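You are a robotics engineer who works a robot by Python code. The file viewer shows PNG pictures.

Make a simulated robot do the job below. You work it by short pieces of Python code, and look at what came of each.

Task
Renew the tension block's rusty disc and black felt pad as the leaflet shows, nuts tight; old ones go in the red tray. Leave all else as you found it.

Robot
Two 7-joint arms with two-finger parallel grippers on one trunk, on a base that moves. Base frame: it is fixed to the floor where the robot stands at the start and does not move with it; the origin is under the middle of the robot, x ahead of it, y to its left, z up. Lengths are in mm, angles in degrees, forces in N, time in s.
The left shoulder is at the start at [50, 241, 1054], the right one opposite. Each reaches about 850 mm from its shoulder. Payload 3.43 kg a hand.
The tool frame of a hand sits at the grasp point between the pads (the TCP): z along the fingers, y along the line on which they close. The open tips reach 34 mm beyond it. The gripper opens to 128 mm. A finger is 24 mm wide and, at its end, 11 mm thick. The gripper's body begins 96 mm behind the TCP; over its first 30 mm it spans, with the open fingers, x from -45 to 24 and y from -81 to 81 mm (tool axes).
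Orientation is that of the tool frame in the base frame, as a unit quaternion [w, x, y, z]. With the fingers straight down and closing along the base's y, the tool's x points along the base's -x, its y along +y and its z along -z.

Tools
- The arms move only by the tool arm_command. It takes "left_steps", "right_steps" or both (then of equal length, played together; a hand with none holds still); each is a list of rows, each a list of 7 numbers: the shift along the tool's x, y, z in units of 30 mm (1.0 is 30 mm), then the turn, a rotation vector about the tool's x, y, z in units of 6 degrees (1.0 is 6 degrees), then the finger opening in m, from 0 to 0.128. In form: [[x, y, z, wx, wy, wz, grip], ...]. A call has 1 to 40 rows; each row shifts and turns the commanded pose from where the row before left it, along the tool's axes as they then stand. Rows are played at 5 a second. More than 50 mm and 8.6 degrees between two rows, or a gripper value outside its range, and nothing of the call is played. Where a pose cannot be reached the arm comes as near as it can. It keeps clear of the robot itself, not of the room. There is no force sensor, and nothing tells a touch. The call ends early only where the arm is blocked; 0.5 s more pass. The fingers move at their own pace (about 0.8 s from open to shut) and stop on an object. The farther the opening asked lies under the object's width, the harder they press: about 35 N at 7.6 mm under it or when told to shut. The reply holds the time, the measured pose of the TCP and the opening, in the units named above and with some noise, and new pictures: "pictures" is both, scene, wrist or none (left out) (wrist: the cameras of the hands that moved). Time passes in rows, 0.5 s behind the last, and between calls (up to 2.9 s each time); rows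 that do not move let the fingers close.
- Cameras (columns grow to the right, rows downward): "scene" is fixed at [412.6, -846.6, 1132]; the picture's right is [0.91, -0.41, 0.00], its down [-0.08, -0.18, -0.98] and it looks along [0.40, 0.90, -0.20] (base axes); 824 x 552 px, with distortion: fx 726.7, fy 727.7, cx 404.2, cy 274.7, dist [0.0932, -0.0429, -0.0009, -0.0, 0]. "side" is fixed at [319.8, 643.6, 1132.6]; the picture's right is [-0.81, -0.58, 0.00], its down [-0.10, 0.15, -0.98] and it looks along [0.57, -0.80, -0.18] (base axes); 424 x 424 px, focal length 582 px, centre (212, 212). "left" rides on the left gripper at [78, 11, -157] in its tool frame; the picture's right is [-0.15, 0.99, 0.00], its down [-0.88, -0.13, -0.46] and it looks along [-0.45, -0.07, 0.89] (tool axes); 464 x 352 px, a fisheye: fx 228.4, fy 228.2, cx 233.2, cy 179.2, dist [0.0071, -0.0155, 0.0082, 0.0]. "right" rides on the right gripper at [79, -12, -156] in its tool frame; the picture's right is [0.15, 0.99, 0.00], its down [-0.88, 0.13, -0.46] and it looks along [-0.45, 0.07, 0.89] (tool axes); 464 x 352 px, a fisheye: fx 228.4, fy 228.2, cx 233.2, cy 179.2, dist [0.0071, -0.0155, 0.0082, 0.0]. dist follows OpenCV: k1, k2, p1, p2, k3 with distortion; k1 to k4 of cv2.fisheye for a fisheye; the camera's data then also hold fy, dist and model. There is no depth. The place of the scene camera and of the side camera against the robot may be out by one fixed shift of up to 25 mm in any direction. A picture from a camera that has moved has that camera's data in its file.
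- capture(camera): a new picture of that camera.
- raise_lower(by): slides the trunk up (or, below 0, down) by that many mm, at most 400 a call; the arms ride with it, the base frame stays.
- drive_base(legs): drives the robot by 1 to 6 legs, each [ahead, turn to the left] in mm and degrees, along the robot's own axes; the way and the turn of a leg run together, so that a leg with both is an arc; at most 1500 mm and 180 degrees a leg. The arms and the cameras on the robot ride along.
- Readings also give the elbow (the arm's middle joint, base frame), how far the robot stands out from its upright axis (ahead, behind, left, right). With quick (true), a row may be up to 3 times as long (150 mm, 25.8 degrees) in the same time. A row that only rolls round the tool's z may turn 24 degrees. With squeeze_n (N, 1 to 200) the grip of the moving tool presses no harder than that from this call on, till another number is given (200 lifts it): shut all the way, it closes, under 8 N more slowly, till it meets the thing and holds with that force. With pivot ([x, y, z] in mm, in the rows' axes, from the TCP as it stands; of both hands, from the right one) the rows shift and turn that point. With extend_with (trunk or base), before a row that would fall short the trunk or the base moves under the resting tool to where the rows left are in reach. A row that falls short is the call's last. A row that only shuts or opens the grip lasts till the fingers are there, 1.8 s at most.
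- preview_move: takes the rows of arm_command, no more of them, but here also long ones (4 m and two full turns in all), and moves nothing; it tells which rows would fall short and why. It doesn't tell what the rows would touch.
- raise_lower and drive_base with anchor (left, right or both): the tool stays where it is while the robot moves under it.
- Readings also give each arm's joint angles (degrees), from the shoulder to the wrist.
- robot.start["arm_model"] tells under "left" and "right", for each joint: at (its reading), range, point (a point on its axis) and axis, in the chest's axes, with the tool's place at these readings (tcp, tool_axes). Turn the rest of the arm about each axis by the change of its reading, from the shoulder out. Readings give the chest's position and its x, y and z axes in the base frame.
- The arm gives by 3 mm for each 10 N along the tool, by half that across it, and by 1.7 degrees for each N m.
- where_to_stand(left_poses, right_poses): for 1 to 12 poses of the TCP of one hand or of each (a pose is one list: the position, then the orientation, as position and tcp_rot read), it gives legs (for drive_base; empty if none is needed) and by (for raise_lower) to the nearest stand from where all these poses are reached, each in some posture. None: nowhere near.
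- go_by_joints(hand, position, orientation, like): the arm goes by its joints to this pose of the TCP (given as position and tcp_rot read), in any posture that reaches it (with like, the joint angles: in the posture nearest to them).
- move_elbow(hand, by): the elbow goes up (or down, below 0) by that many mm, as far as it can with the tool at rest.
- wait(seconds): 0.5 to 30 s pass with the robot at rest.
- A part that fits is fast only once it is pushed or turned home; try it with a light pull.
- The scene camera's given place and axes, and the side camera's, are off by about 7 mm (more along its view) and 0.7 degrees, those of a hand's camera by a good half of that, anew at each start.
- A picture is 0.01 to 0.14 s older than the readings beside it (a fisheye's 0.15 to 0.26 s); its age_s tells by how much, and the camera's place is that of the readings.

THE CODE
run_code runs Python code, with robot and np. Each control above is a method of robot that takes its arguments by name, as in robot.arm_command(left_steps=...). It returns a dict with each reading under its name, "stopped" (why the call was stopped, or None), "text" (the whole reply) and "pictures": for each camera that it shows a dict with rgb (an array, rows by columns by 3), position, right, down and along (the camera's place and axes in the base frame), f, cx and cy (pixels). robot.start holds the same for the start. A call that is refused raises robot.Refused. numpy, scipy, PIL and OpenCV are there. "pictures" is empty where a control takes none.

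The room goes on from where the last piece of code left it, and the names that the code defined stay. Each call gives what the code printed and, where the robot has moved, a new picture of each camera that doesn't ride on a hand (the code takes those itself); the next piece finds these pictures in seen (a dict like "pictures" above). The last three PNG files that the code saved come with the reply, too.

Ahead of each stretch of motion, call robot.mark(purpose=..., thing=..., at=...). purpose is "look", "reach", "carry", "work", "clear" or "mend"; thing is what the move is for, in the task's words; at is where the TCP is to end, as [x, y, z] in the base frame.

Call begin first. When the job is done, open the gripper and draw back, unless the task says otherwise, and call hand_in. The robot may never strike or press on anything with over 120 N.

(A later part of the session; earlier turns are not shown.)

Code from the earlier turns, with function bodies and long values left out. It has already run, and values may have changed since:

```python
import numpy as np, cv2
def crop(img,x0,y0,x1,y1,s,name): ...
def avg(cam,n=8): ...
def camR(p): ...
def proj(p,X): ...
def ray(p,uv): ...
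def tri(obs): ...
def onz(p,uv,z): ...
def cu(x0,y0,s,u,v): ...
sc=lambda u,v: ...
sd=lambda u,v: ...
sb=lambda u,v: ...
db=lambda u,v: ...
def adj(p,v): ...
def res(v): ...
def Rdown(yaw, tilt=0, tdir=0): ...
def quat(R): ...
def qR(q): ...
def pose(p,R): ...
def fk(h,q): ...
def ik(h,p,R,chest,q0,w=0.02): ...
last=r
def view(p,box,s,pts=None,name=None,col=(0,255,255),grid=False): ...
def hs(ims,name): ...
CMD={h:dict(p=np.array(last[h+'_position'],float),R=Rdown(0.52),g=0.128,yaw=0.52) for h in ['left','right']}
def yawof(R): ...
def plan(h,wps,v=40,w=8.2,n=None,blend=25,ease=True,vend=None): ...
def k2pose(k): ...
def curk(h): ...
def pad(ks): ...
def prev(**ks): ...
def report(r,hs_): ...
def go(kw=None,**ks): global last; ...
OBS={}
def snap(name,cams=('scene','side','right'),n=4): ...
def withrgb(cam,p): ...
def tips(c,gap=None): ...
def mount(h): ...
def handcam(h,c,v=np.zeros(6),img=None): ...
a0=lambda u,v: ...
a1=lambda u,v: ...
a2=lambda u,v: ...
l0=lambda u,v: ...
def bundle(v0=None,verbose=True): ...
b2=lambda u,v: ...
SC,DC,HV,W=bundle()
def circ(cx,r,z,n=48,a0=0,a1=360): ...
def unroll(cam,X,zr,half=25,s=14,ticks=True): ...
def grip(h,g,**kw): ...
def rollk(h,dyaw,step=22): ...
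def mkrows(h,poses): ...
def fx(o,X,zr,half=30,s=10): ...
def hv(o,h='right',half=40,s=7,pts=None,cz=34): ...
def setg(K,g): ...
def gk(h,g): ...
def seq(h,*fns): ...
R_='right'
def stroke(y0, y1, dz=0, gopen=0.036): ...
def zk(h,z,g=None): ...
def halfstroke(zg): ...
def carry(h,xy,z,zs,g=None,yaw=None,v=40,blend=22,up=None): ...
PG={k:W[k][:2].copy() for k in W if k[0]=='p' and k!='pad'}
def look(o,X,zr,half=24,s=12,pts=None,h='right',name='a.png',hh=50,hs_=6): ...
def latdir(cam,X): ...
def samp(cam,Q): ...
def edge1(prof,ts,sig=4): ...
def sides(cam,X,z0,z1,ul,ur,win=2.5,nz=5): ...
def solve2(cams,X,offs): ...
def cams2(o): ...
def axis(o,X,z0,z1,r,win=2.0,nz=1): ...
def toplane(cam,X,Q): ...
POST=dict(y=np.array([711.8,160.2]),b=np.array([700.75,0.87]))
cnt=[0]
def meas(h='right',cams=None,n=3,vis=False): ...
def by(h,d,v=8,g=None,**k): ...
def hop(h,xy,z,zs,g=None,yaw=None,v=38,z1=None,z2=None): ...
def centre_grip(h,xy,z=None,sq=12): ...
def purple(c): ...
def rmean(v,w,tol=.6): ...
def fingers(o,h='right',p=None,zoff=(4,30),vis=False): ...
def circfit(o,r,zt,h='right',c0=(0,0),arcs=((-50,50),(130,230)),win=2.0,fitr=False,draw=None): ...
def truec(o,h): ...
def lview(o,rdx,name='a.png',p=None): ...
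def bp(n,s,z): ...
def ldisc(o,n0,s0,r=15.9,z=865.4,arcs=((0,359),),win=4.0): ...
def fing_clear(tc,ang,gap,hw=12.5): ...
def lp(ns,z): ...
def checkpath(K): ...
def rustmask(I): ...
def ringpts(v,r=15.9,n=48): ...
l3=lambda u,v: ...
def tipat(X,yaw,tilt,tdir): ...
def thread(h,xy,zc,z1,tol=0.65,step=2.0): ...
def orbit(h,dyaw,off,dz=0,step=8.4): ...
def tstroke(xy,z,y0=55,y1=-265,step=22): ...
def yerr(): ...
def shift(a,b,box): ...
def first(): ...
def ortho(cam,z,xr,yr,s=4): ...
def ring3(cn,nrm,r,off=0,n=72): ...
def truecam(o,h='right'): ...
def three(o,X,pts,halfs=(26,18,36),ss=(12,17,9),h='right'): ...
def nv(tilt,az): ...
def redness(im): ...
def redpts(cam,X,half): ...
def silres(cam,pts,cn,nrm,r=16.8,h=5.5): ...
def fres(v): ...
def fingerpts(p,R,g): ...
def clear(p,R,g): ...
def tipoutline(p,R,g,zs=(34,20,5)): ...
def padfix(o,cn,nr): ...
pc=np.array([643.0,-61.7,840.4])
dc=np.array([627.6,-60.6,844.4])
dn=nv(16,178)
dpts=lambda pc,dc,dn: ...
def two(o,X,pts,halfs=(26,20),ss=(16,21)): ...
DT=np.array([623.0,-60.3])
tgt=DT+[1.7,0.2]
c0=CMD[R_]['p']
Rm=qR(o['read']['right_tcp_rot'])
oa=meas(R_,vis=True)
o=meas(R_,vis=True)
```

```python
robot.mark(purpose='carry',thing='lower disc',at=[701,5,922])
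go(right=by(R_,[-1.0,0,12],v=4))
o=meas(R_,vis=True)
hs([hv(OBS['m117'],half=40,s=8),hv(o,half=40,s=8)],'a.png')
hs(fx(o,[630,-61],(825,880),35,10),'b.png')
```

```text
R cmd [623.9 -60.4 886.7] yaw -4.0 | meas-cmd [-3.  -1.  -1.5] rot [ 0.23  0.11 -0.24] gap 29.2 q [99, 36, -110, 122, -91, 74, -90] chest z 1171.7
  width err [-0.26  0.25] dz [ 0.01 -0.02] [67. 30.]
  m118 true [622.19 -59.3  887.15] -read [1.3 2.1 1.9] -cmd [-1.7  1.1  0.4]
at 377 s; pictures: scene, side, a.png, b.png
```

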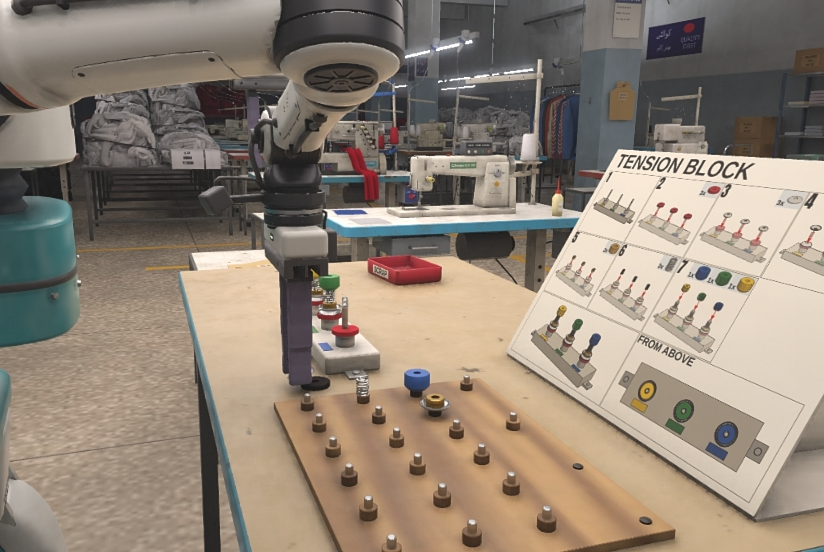

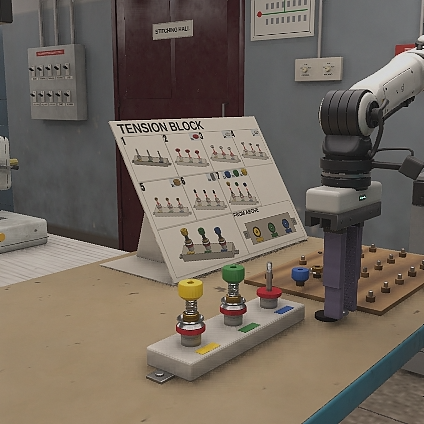

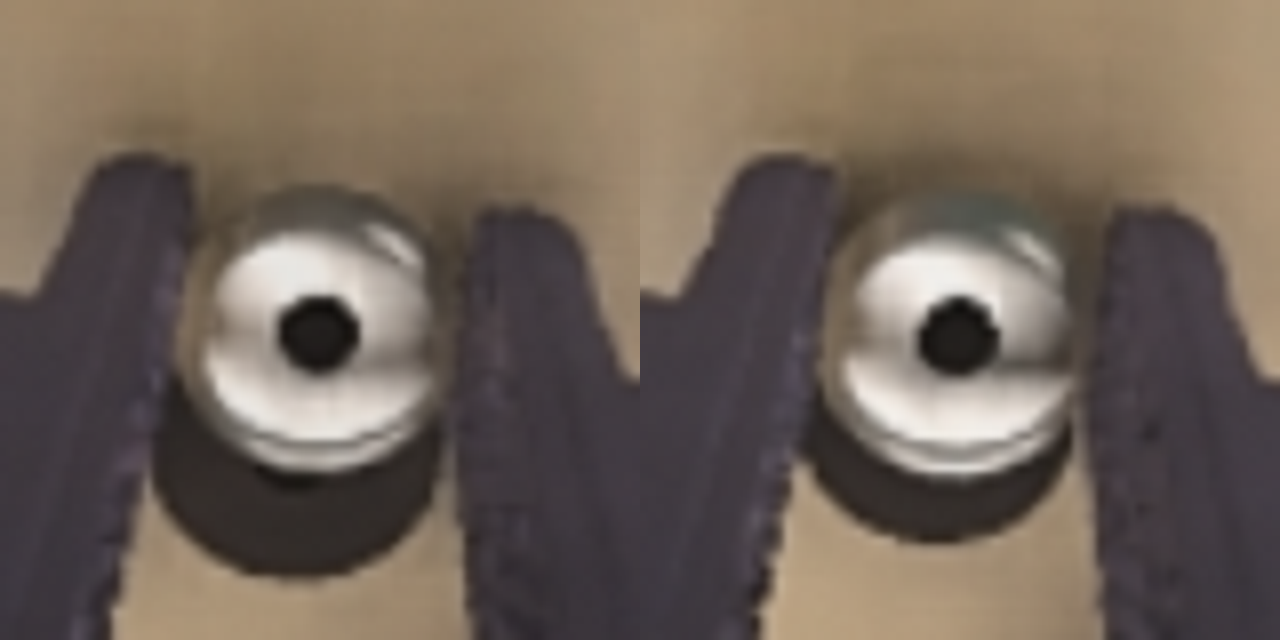

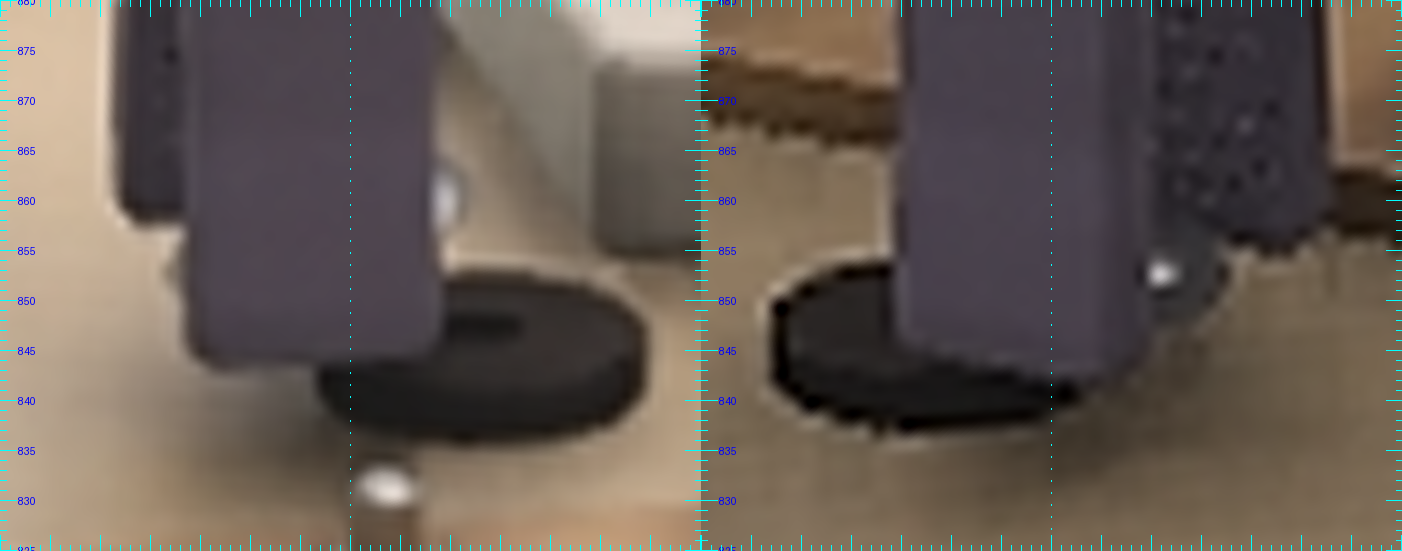

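```python
RD=Rdown(-85,16,95); DIN=np.array([-4.5,0,31.6])
hov=np.r_[POST['b'][:2],930.0]-RD@DIN-[-1.5,-0.3,0.8]
c0=CMD[R_]['p']; print(hov)
Kp=plan(R_,[dict(p=c0+[0,0,55],blend=25),dict(p=[hov[0]-25,hov[1]-20,982],yaw=-85,tilt=16,tdir=95,blend=20),dict(p=hov+[0,0,18],blend=8),dict(p=hov)],v=24)
_=prev(right=Kp)
go(right=Kp)
cnt[0]+=1; o=snap(f'm{cnt[0]}',n=6)
hs(fx(o,POST['b'],(910,950),28,12)+[hv(o,half=35,s=7)],'a.png')
```

```text
[702.63213111  -3.19777861 960.81623769]
{'right': 16} every row is in reach
R cmd [702.6  -3.2 960.8] yaw -85.0 | meas-cmd [-2.2 -0.   0.8] rot [-0.14  0.06 -0.24] gap 29.2 q [102, 35, -103, 105, -74, 68, -28] chest z 1174.4
at 381 s; pictures: scene, side, a.png
```

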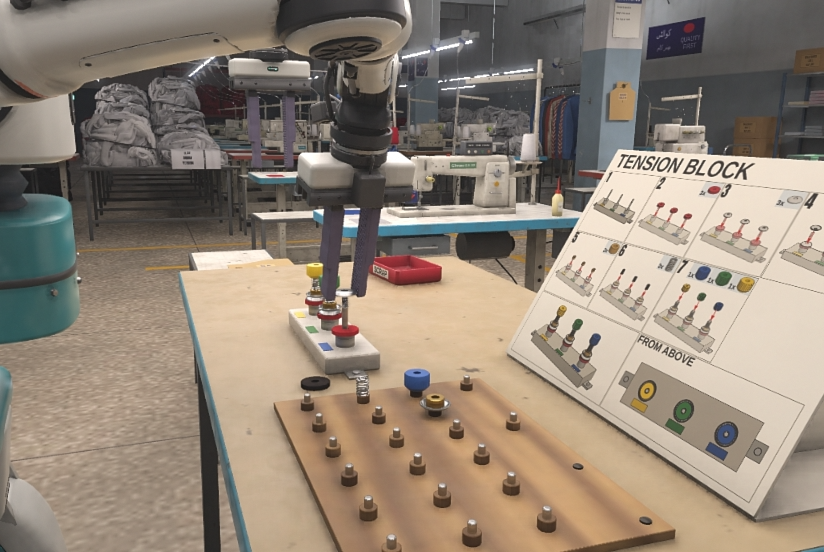

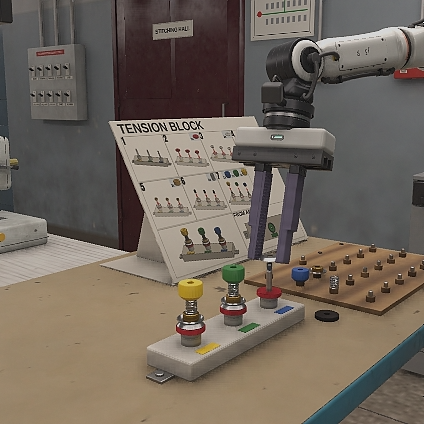

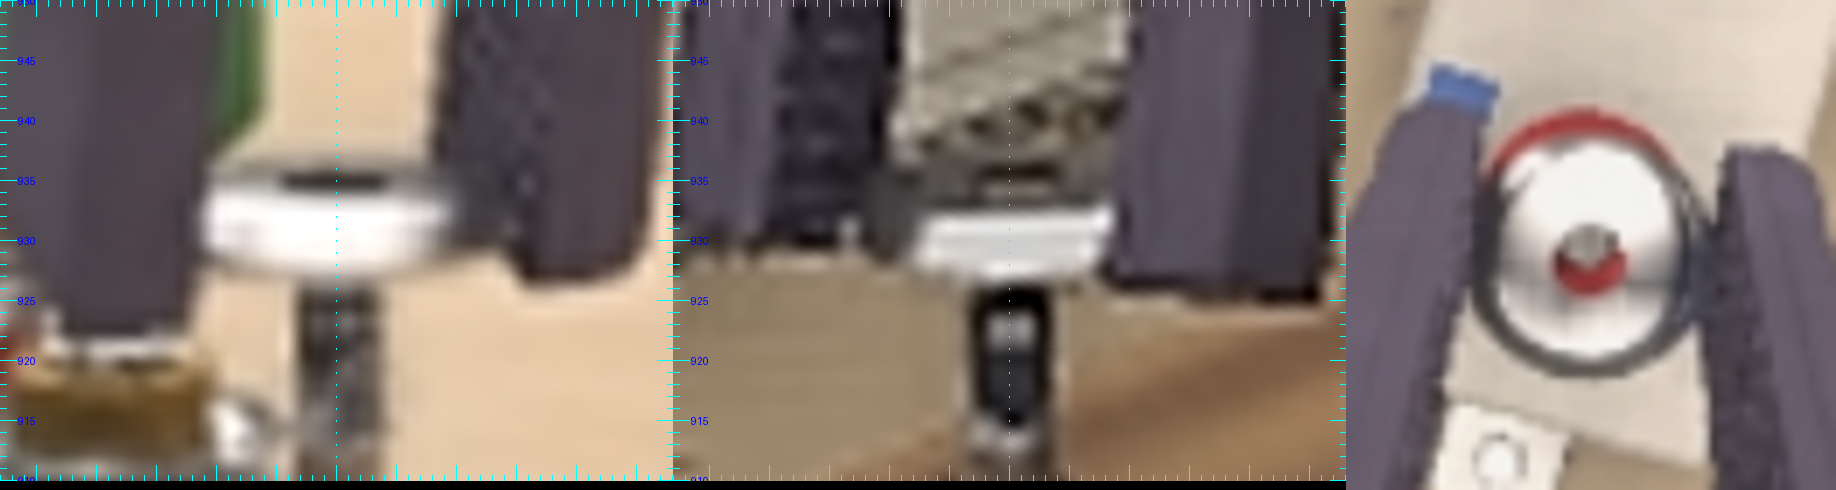

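```python
go(right=seq(R_,lambda:by(R_,[0.5,0.4,-4],v=3),lambda:by(R_,[0,0,-11],v=3)))
cnt[0]+=1; o=snap(f'm{cnt[0]}',n=4)
hs(fx(o,POST['b'],(895,935),28,12)+[hv(o,half=35,s=7)],'a.png')
```

```text
R cmd [703.1  -2.8 945.8] yaw -85.0 | meas-cmd [-2.5 -1.5 -1. ] rot [-0.14  0.06 -0.24] gap 29.2 q [101, 35, -104, 105, -76, 66, -28] chest z 1174.4
at 383 s; pictures: scene, side, a.png
```

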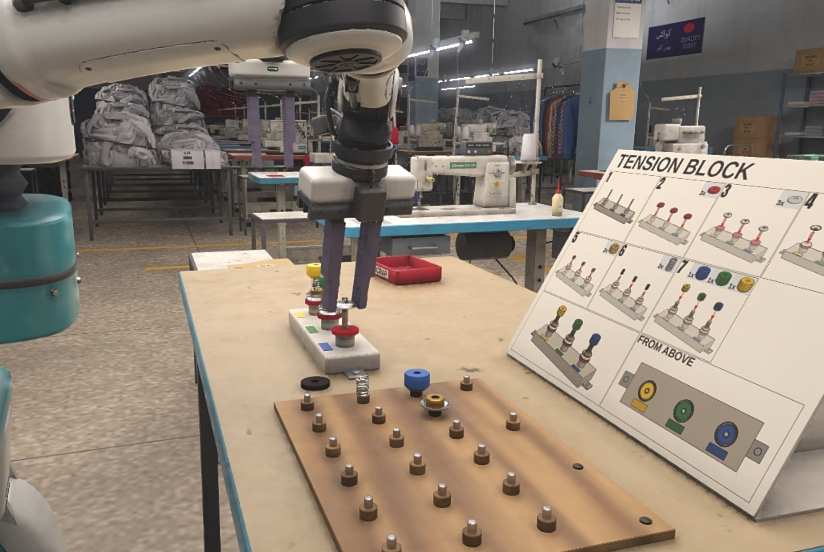

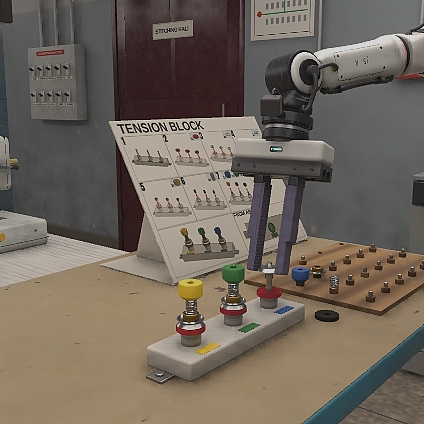

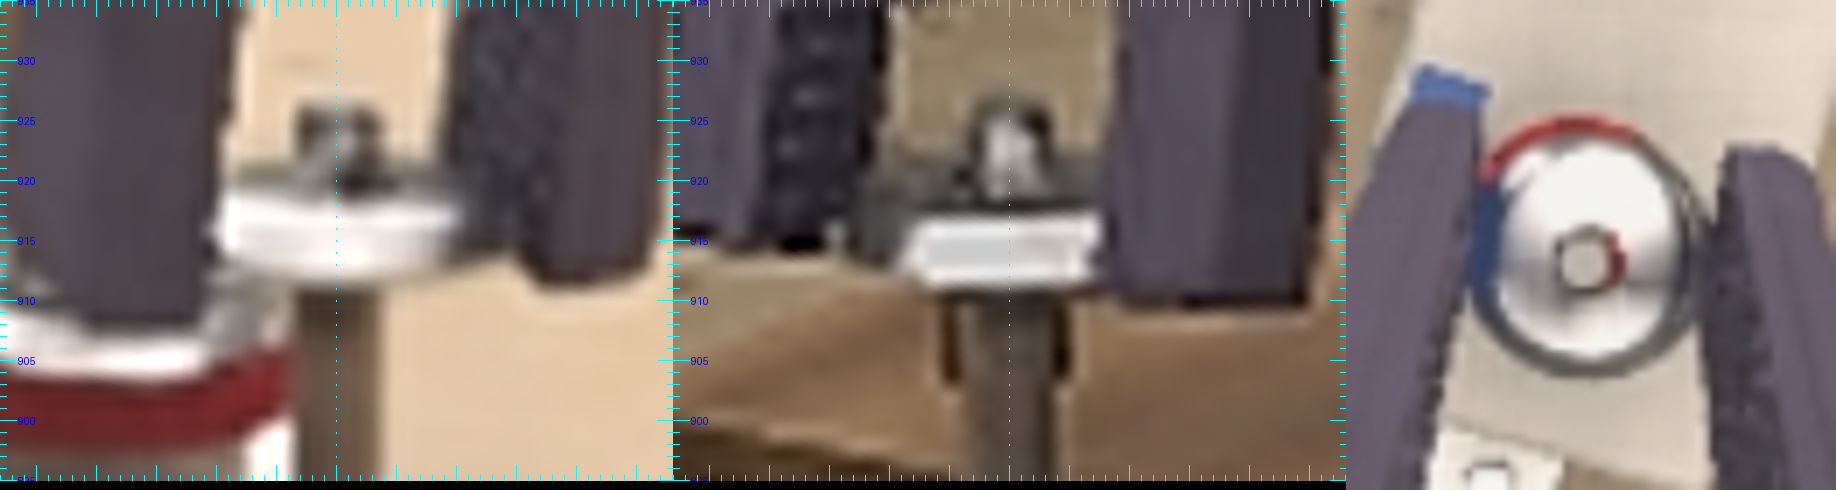

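```python
go(right=by(R_,[-0.7,0,-22.8],v=5))
robot.mark(purpose='clear',thing='lower disc',at=[*CMD[R_]['p'][:2],960])
go(dict(squeeze_n=200),right=gk(R_,0.041))
cnt[0]+=1; o=snap(f'm{cnt[0]}',n=4)
hs(fx(o,POST['b'],(870,930),28,10)+[hv(o,half=35,s=7)],'a.png')
```

```text
R cmd [702.4  -2.8 923. ] yaw -85.0 | meas-cmd [-2.6 -1.5 -1. ] rot [-0.06 -0.01 -0.26] gap 29.2 q [98, 34, -105, 105, -78, 64, -27] chest z 1174.4
R cmd [702.4  -2.8 923. ] yaw -85.0 | meas-cmd [-2.7 -1.5 -1.1] rot [-0.06 -0.01 -0.26] gap 41.1 q [98, 34, -105, 105, -78, 64, -27] chest z 1174.4
at 385 s; pictures: scene, side, a.png
```

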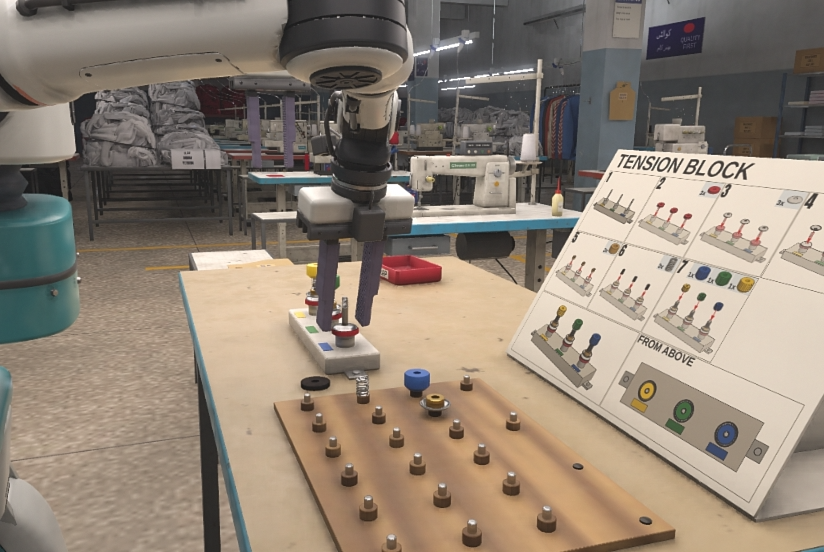

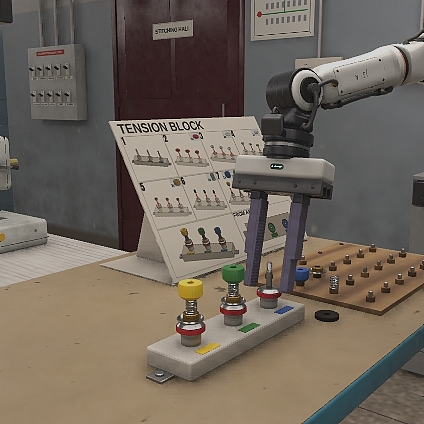

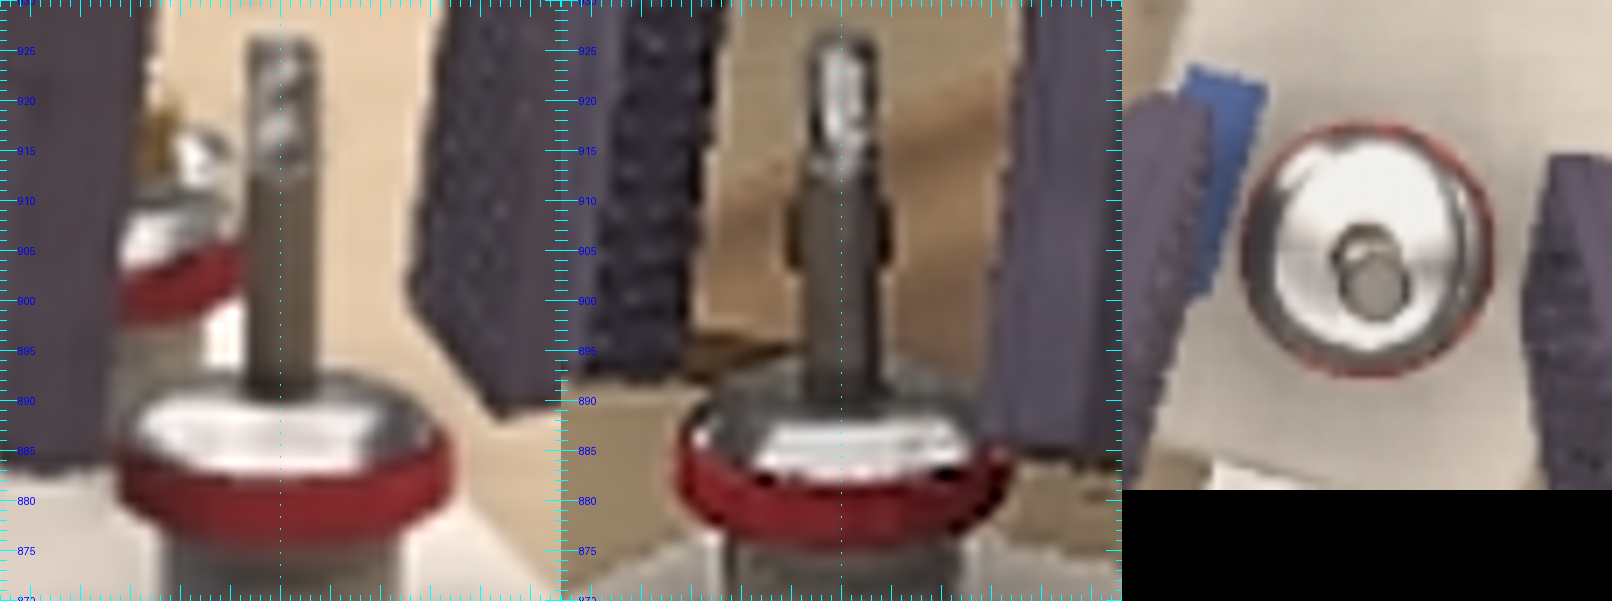

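```python
tgt=np.array(PG['p21'][:2])+[2.8,1.2]
robot.mark(purpose='reach',thing='upper disc with the brass cup',at=[*tgt,889.3])
c0=CMD[R_]['p']
go(right=plan(R_,[dict(p=c0+[0,-12,48],blend=14),dict(p=[tgt[0]-6,tgt[1]+45,965],tilt=0,blend=30),dict(p=[*tgt,935],blend=15),dict(p=[*tgt,889.3])],v=36))
o=meas(R_)
print(circfit(o,14.6,o['true'][2]-860.4,R_,fitr=True))
hs(fx(o,PG['p21'],(840,890),35,9)+[hv(o,half=40,s=7)],'a.png')
```

```text
R cmd [ 729.3 -205.   889.3] yaw -85.0 | meas-cmd [-2.  -0.8 -1.6] rot [ 0.    0.   -0.38] gap 41.1 q [101, 52, -113, 103, -87, 74, -45] chest z 1174.5
  m122 true [ 727.72 -204.9   888.89] -read [0.4 0.9 1.2] -cmd [-1.5  0.1 -0.4]
(array([ 0.66, -1.08]), 14.08, 0.1)
at 388 s; pictures: scene, side, a.png
```

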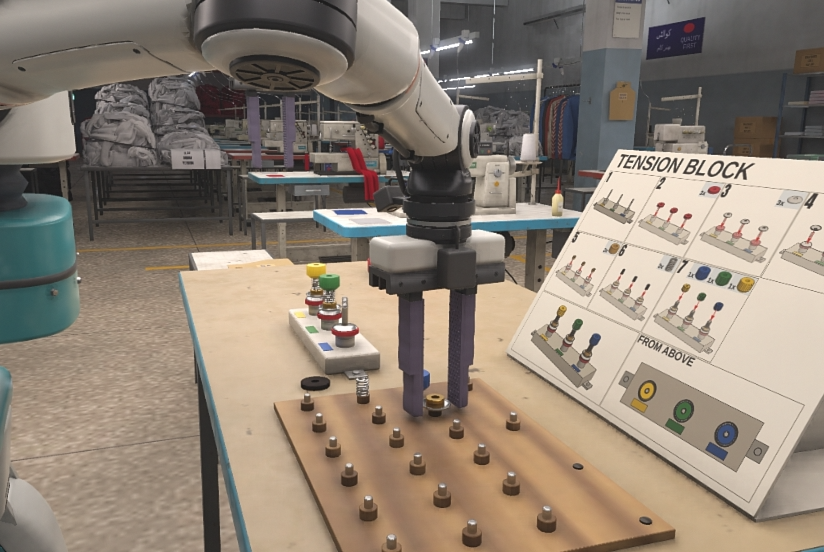

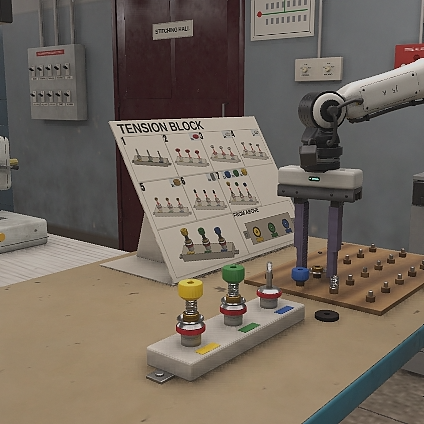

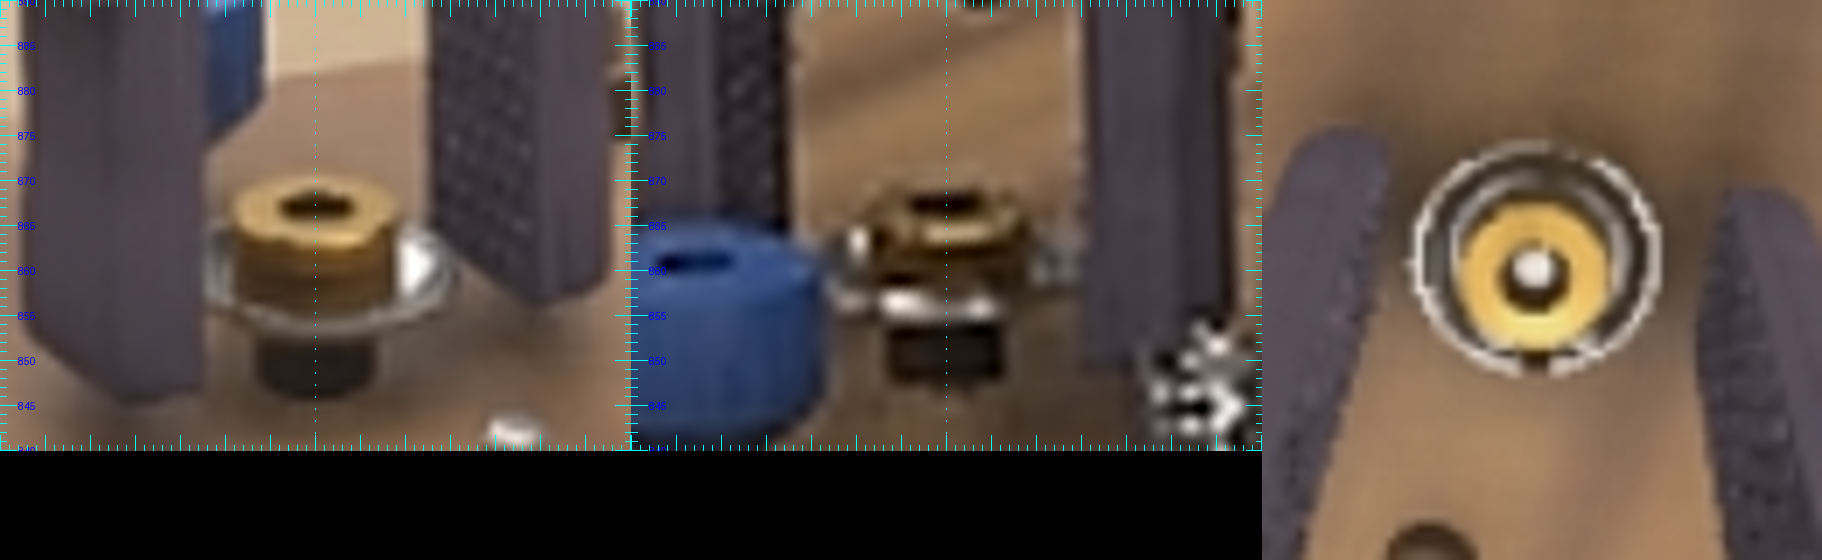

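```python
centre_grip(R_,np.array(PG['p21'][:2])+[0,0.3],889.6,7)
oa=meas(R_)
tgt=np.array(POST['b'][:2])+[1.5,0.3]
robot.mark(purpose='carry',thing='upper disc with the brass cup',at=[*tgt,923.5])
if 27.5<last['right_finger_gap']<32:
    go(right=seq(R_,lambda:by(R_,[0,0,12],v=4.5),lambda:hop(R_,tgt,964.5,982,v=26,z1=950,z2=982)))
o=meas(R_,vis=True)
print(circfit(oa,14.4,29.3,R_,fitr=True),circfit(o,14.4,29.3,R_,fitr=True))
hs(fx(o,POST['b'],(905,955),30,10)+[hv(o,half=35,s=7)],'a.png')
```

```text
R cmd [ 728.  -205.9  890. ] yaw -85.0 | meas-cmd [-3.3 -1.  -0.7] rot [ 0.    0.   -0.38] gap 28.9 q [101, 53, -113, 103, -87, 74, -45] chest z 1174.5
  m123 true [ 725.92 -205.92  890.5 ] -read [1.2 1.  1.2] -cmd [-2.1 -0.   0.5]
R cmd [702.2   1.2 964.5] yaw -85.0 | meas-cmd [-1.5 -1.5 -1.5] rot [-0.08  0.08 -0.38] gap 28.9 q [107, 22, -106, 100, -76, 78, -20] chest z 1173.9
  width err [0.32 0.79] dz [ 0.01 -0.01] [70. 80.]
  m124 true [701.65   1.22 965.29] -read [0.9 1.5 2.3] -cmd [-0.6  0.1  0.8]
(array([-0.15, -0.08]), 14.24, 0.07) (array([-0.12, -0.14]), 14.41, 0.11)
at 393 s; pictures: scene, side, a.png
```

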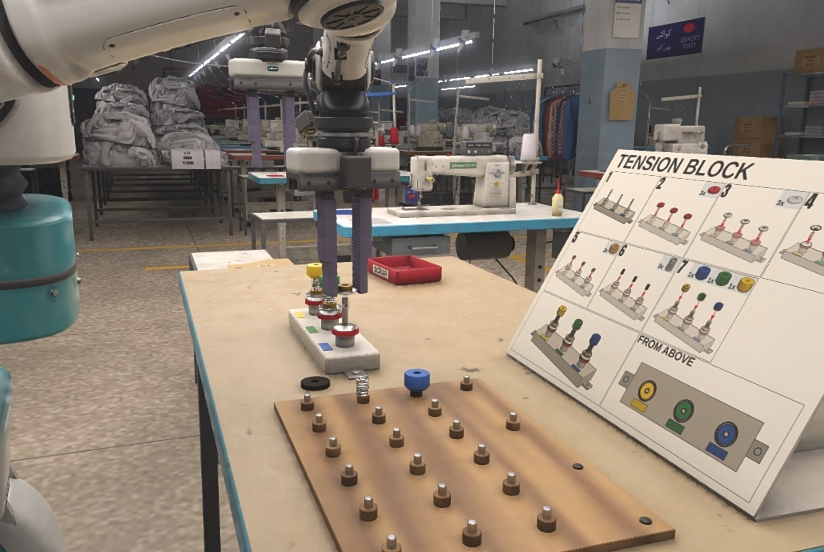

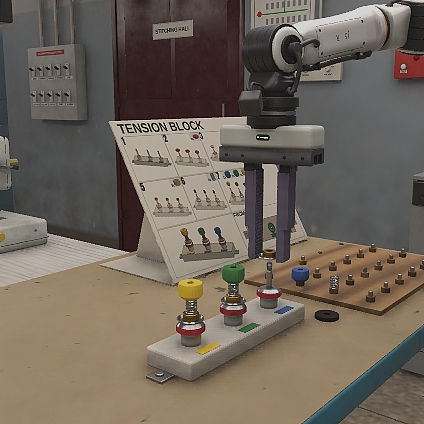

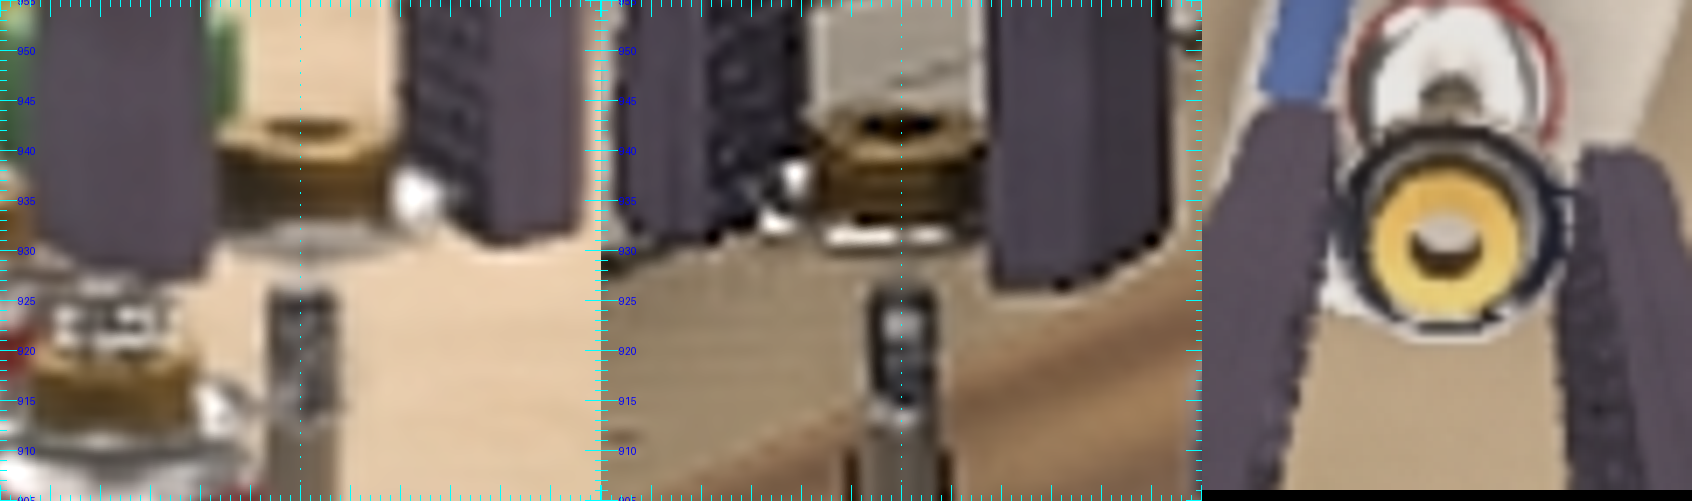

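```python
go(right=seq(R_,lambda:by(R_,[-0.7,0.0,-3.5],v=3),lambda:by(R_,[0,0,-16],v=3)))
o=meas(R_)
hs(fx(o,POST['b'],(890,940),30,10)+[hv(o,half=35,s=7)],'a.png')
```

```text
R cmd [701.6   1.2 945. ] yaw -85.0 | meas-cmd [-2.3 -0.7 -0.2] rot [ 0.01 -0.16 -0.38] gap 28.9 q [105, 22, -107, 100, -78, 76, -20] chest z 1173.9
  m125 true [700.53   1.28 945.85] -read [1.3 0.8 1.1] -cmd [-1.   0.1  0.9]
at 395 s; pictures: scene, side, a.png
```

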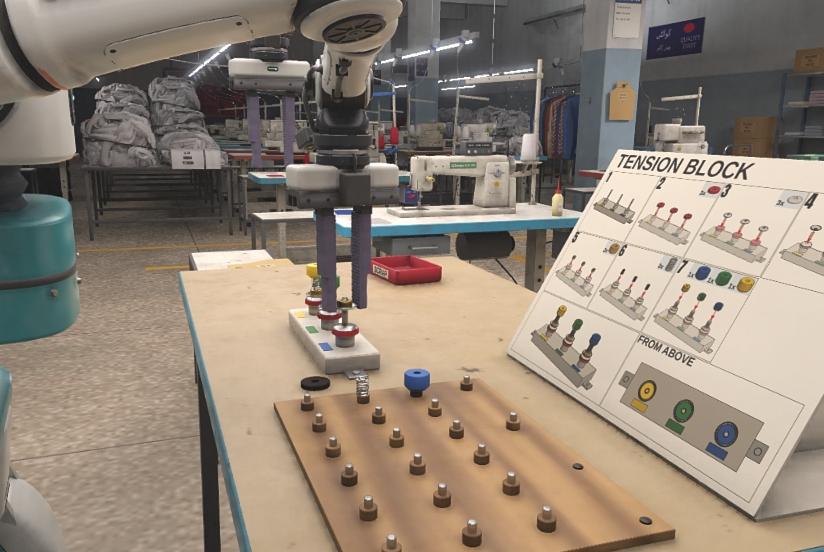

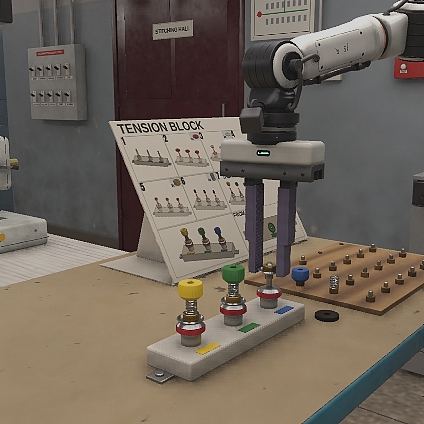

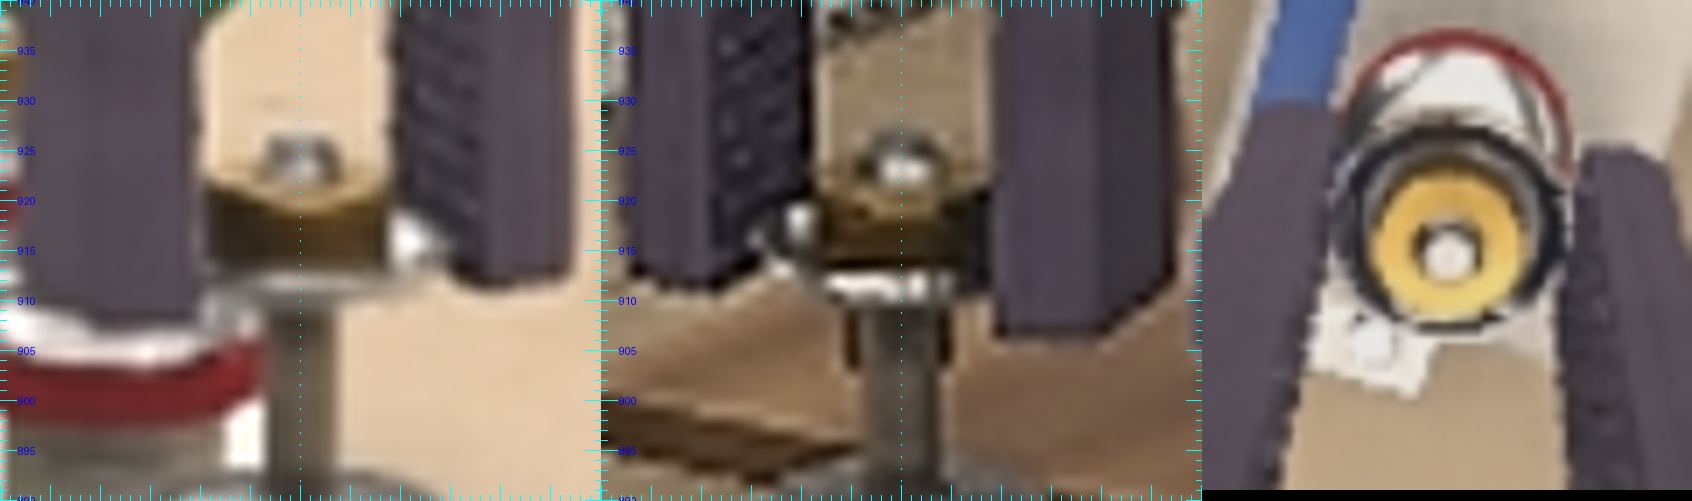

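```python
go(right=by(R_,[0.1,-0.3,-21.0],v=5))
robot.mark(purpose='clear',thing='upper disc with the brass cup',at=[*CMD[R_]['p'][:2],965])
go(dict(squeeze_n=200),right=gk(R_,0.040))
tgt=np.array(PG['p10'][:2])+[1.8,0.2]
robot.mark(purpose='reach',thing='spring',at=[*tgt,893.5])
go(right=hop(R_,tgt,893.5,978,g=0.028,z1=978,z2=945))
o=meas(R_)
hs(fx(o,PG['p10'],(840,900),30,8)+[hv(o,half=35,s=7)],'a.png')
hs(fx(o,POST['b'],(865,935),30,8),'b.png')
```

```text
R cmd [7.016e+02 9.000e-01 9.240e+02] yaw -85.0 | meas-cmd [-2.4 -1.2 -1.2] rot [ 0.01 -0.16 -0.38] gap 28.9 q [103, 22, -109, 100, -80, 75, -19] chest z 1173.9
R cmd [7.016e+02 9.000e-01 9.240e+02] yaw -85.0 | meas-cmd [-1.9 -1.3  0. ] rot [ 0.01 -0.16 -0.38] gap 40.0 q [103, 22, -109, 101, -80, 75, -19] chest z 1173.9
R cmd [ 672.5 -146.8  893.5] yaw -85.0 | meas-cmd [-2.6  0.4 -0.8] rot [ 0.08  0.08 -0.3 ] gap 27.8 q [102, 49, -114, 117, -89, 73, -29] chest z 1175.2
  m126 true [ 669.79 -146.11  893.89] -read [-0.1  0.3  1.2] -cmd [-2.7  0.7  0.4]
at 400 s; pictures: scene, side, a.png, b.png
```

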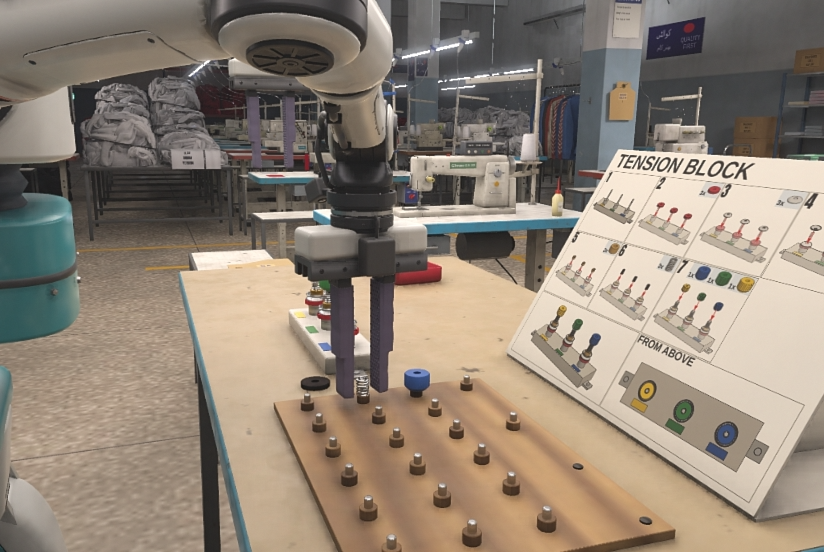

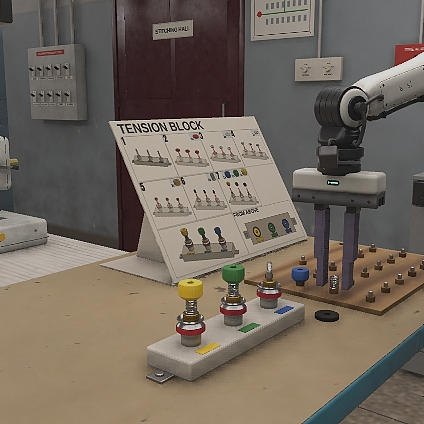

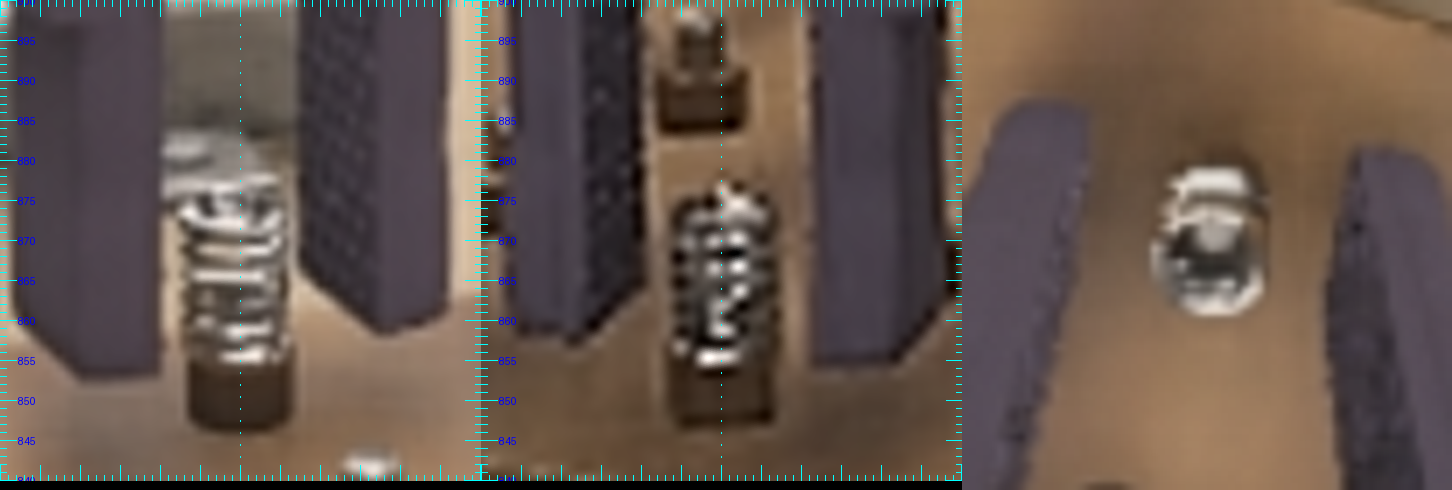

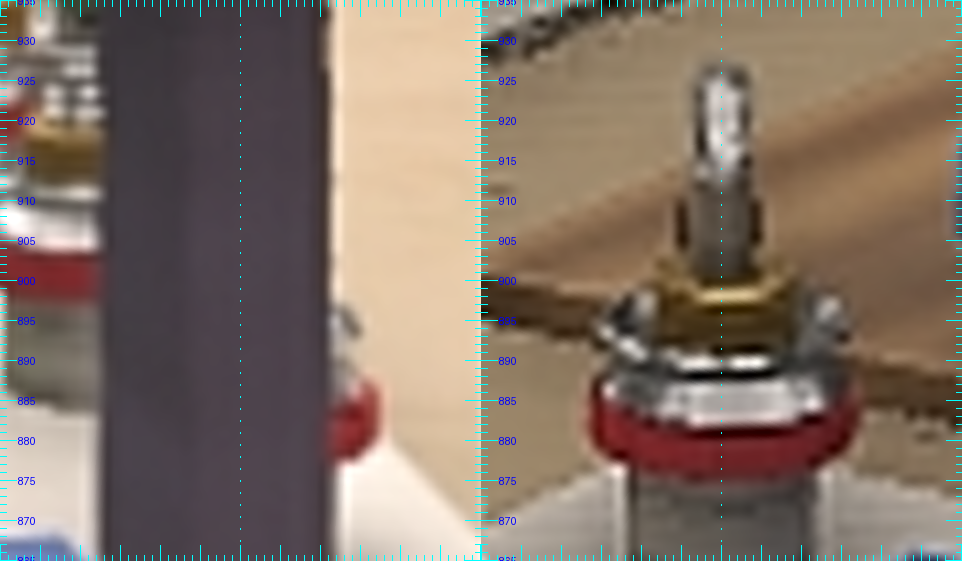

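```python
centre_grip(R_,np.array(PG['p10'][:2])+[-0.3,0.3],894.2,10)
oa=meas(R_)
tgt=np.array(POST['b'][:2])+[1.3,0.3]
robot.mark(purpose='carry',thing='spring',at=[*tgt,938.5])
if 11<last['right_finger_gap']<16:
    go(right=seq(R_,lambda:by(R_,[0,0,12],v=6),lambda:hop(R_,tgt,968,988,v=34,z1=955,z2=988)))
o=meas(R_,vis=True)
hs(fx(o,POST['b'],(905,960),25,10)+[hv(oa,half=25,s=9),hv(o,half=25,s=9)],'a.png')
```

```text
R cmd [ 673.1 -147.5  893.8] yaw -85.0 | meas-cmd [-2.7 -1.1 -1.4] rot [ 0.08  0.08 -0.22] gap 13.5 q [102, 50, -114, 116, -89, 73, -29] chest z 1175.2
  m127 true [ 670.55 -147.03  894.03] -read [0.1 1.6 1.6] -cmd [-2.5  0.4  0.2]
R cmd [702.    1.2 968. ] yaw -85.0 | meas-cmd [-2.6 -1.7  0.4] rot [-0.01  0.16 -0.22] gap 13.5 q [108, 23, -106, 100, -75, 79, -20] chest z 1173.6
  width err [0.41 0.29] dz [-0.05  0.06] [86. 70.]
  m128 true [6.9986e+02 4.6000e-01 9.6967e+02] -read [0.5 1.  1.3] -cmd [-2.2 -0.7  1.7]
at 405 s; pictures: scene, side, a.png
```

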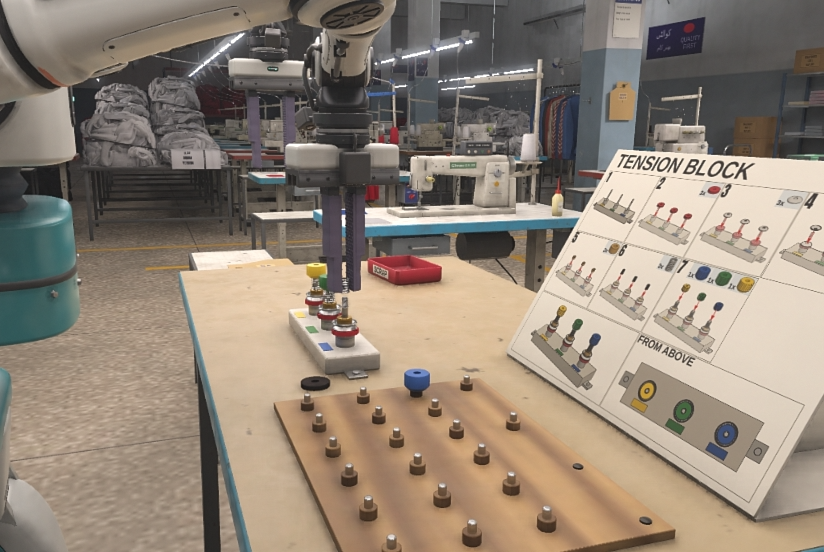

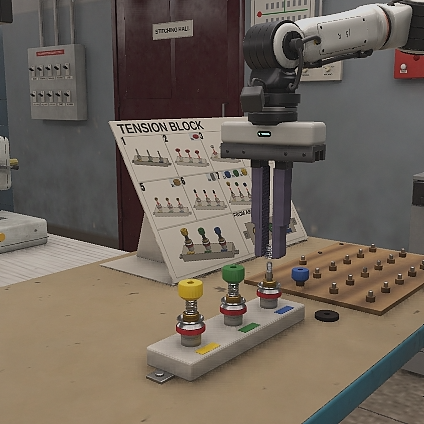

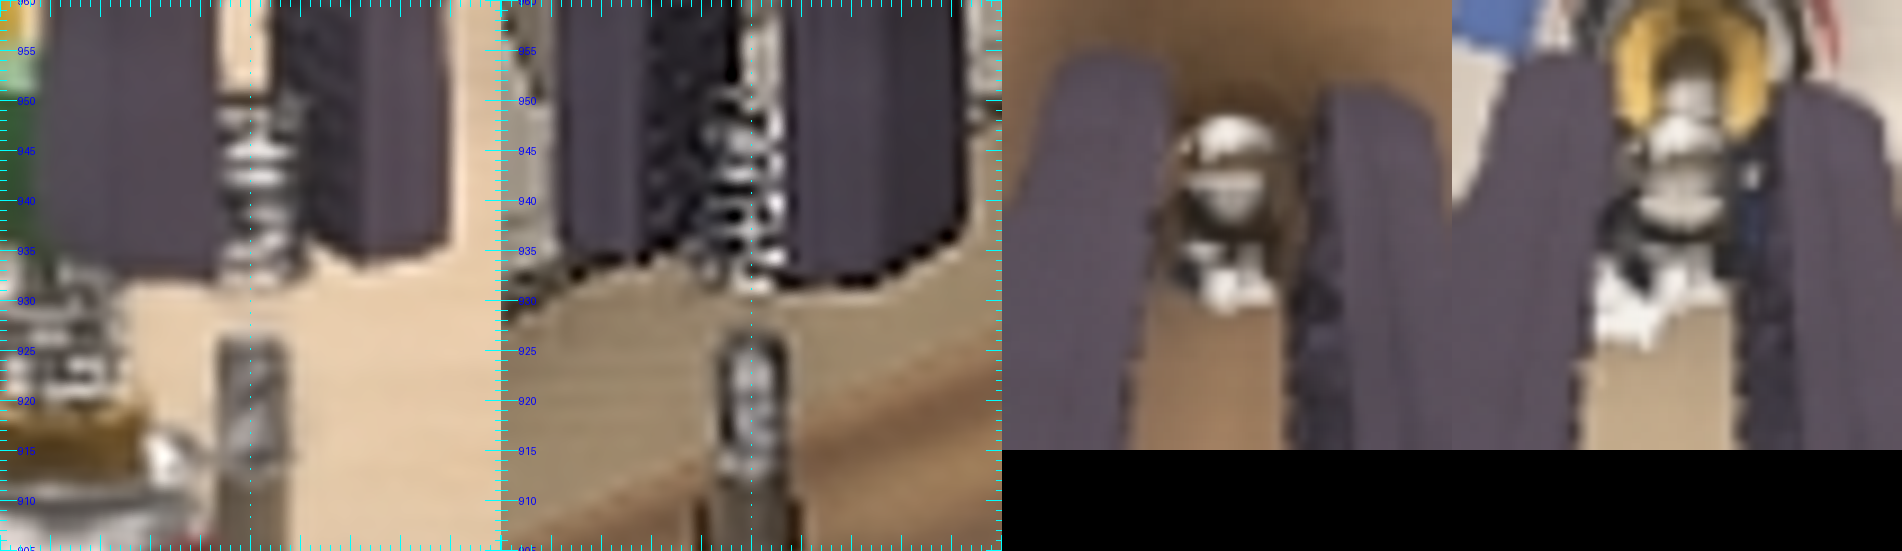

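```python
o=thread(R_,np.array(POST['b'][:2]),963.7,952.0)
hs(fx(o,POST['b'],(890,945),25,10)+[hv(o,half=25,s=9)],'a.png')
```

```text
R cmd [702.9   1.6 965. ] yaw -85.0 | meas-cmd [-2.9 -2.1 -0.5] rot [ 0.08  0.08 -0.3 ] gap 13.5 q [107, 23, -106, 100, -76, 79, -20] chest z 1173.6
  m129 true [7.0102e+02 3.4000e-01 9.6623e+02] -read [1.  0.8 1.7] -cmd [-1.9 -1.2  1.2]
  err [-0.27  0.53]
R cmd [702.7   1.9 950.8] yaw -85.0 | meas-cmd [-2.2 -1.9  0.8] rot [ 0.08  0.08 -0.3 ] gap 13.5 q [106, 22, -107, 100, -77, 77, -20] chest z 1173.6
  m130 true [701.9    1.6  951.68] -read [1.4 1.6 0.1] -cmd [-0.9 -0.3  0.9]
at 407 s; pictures: scene, side, a.png
```

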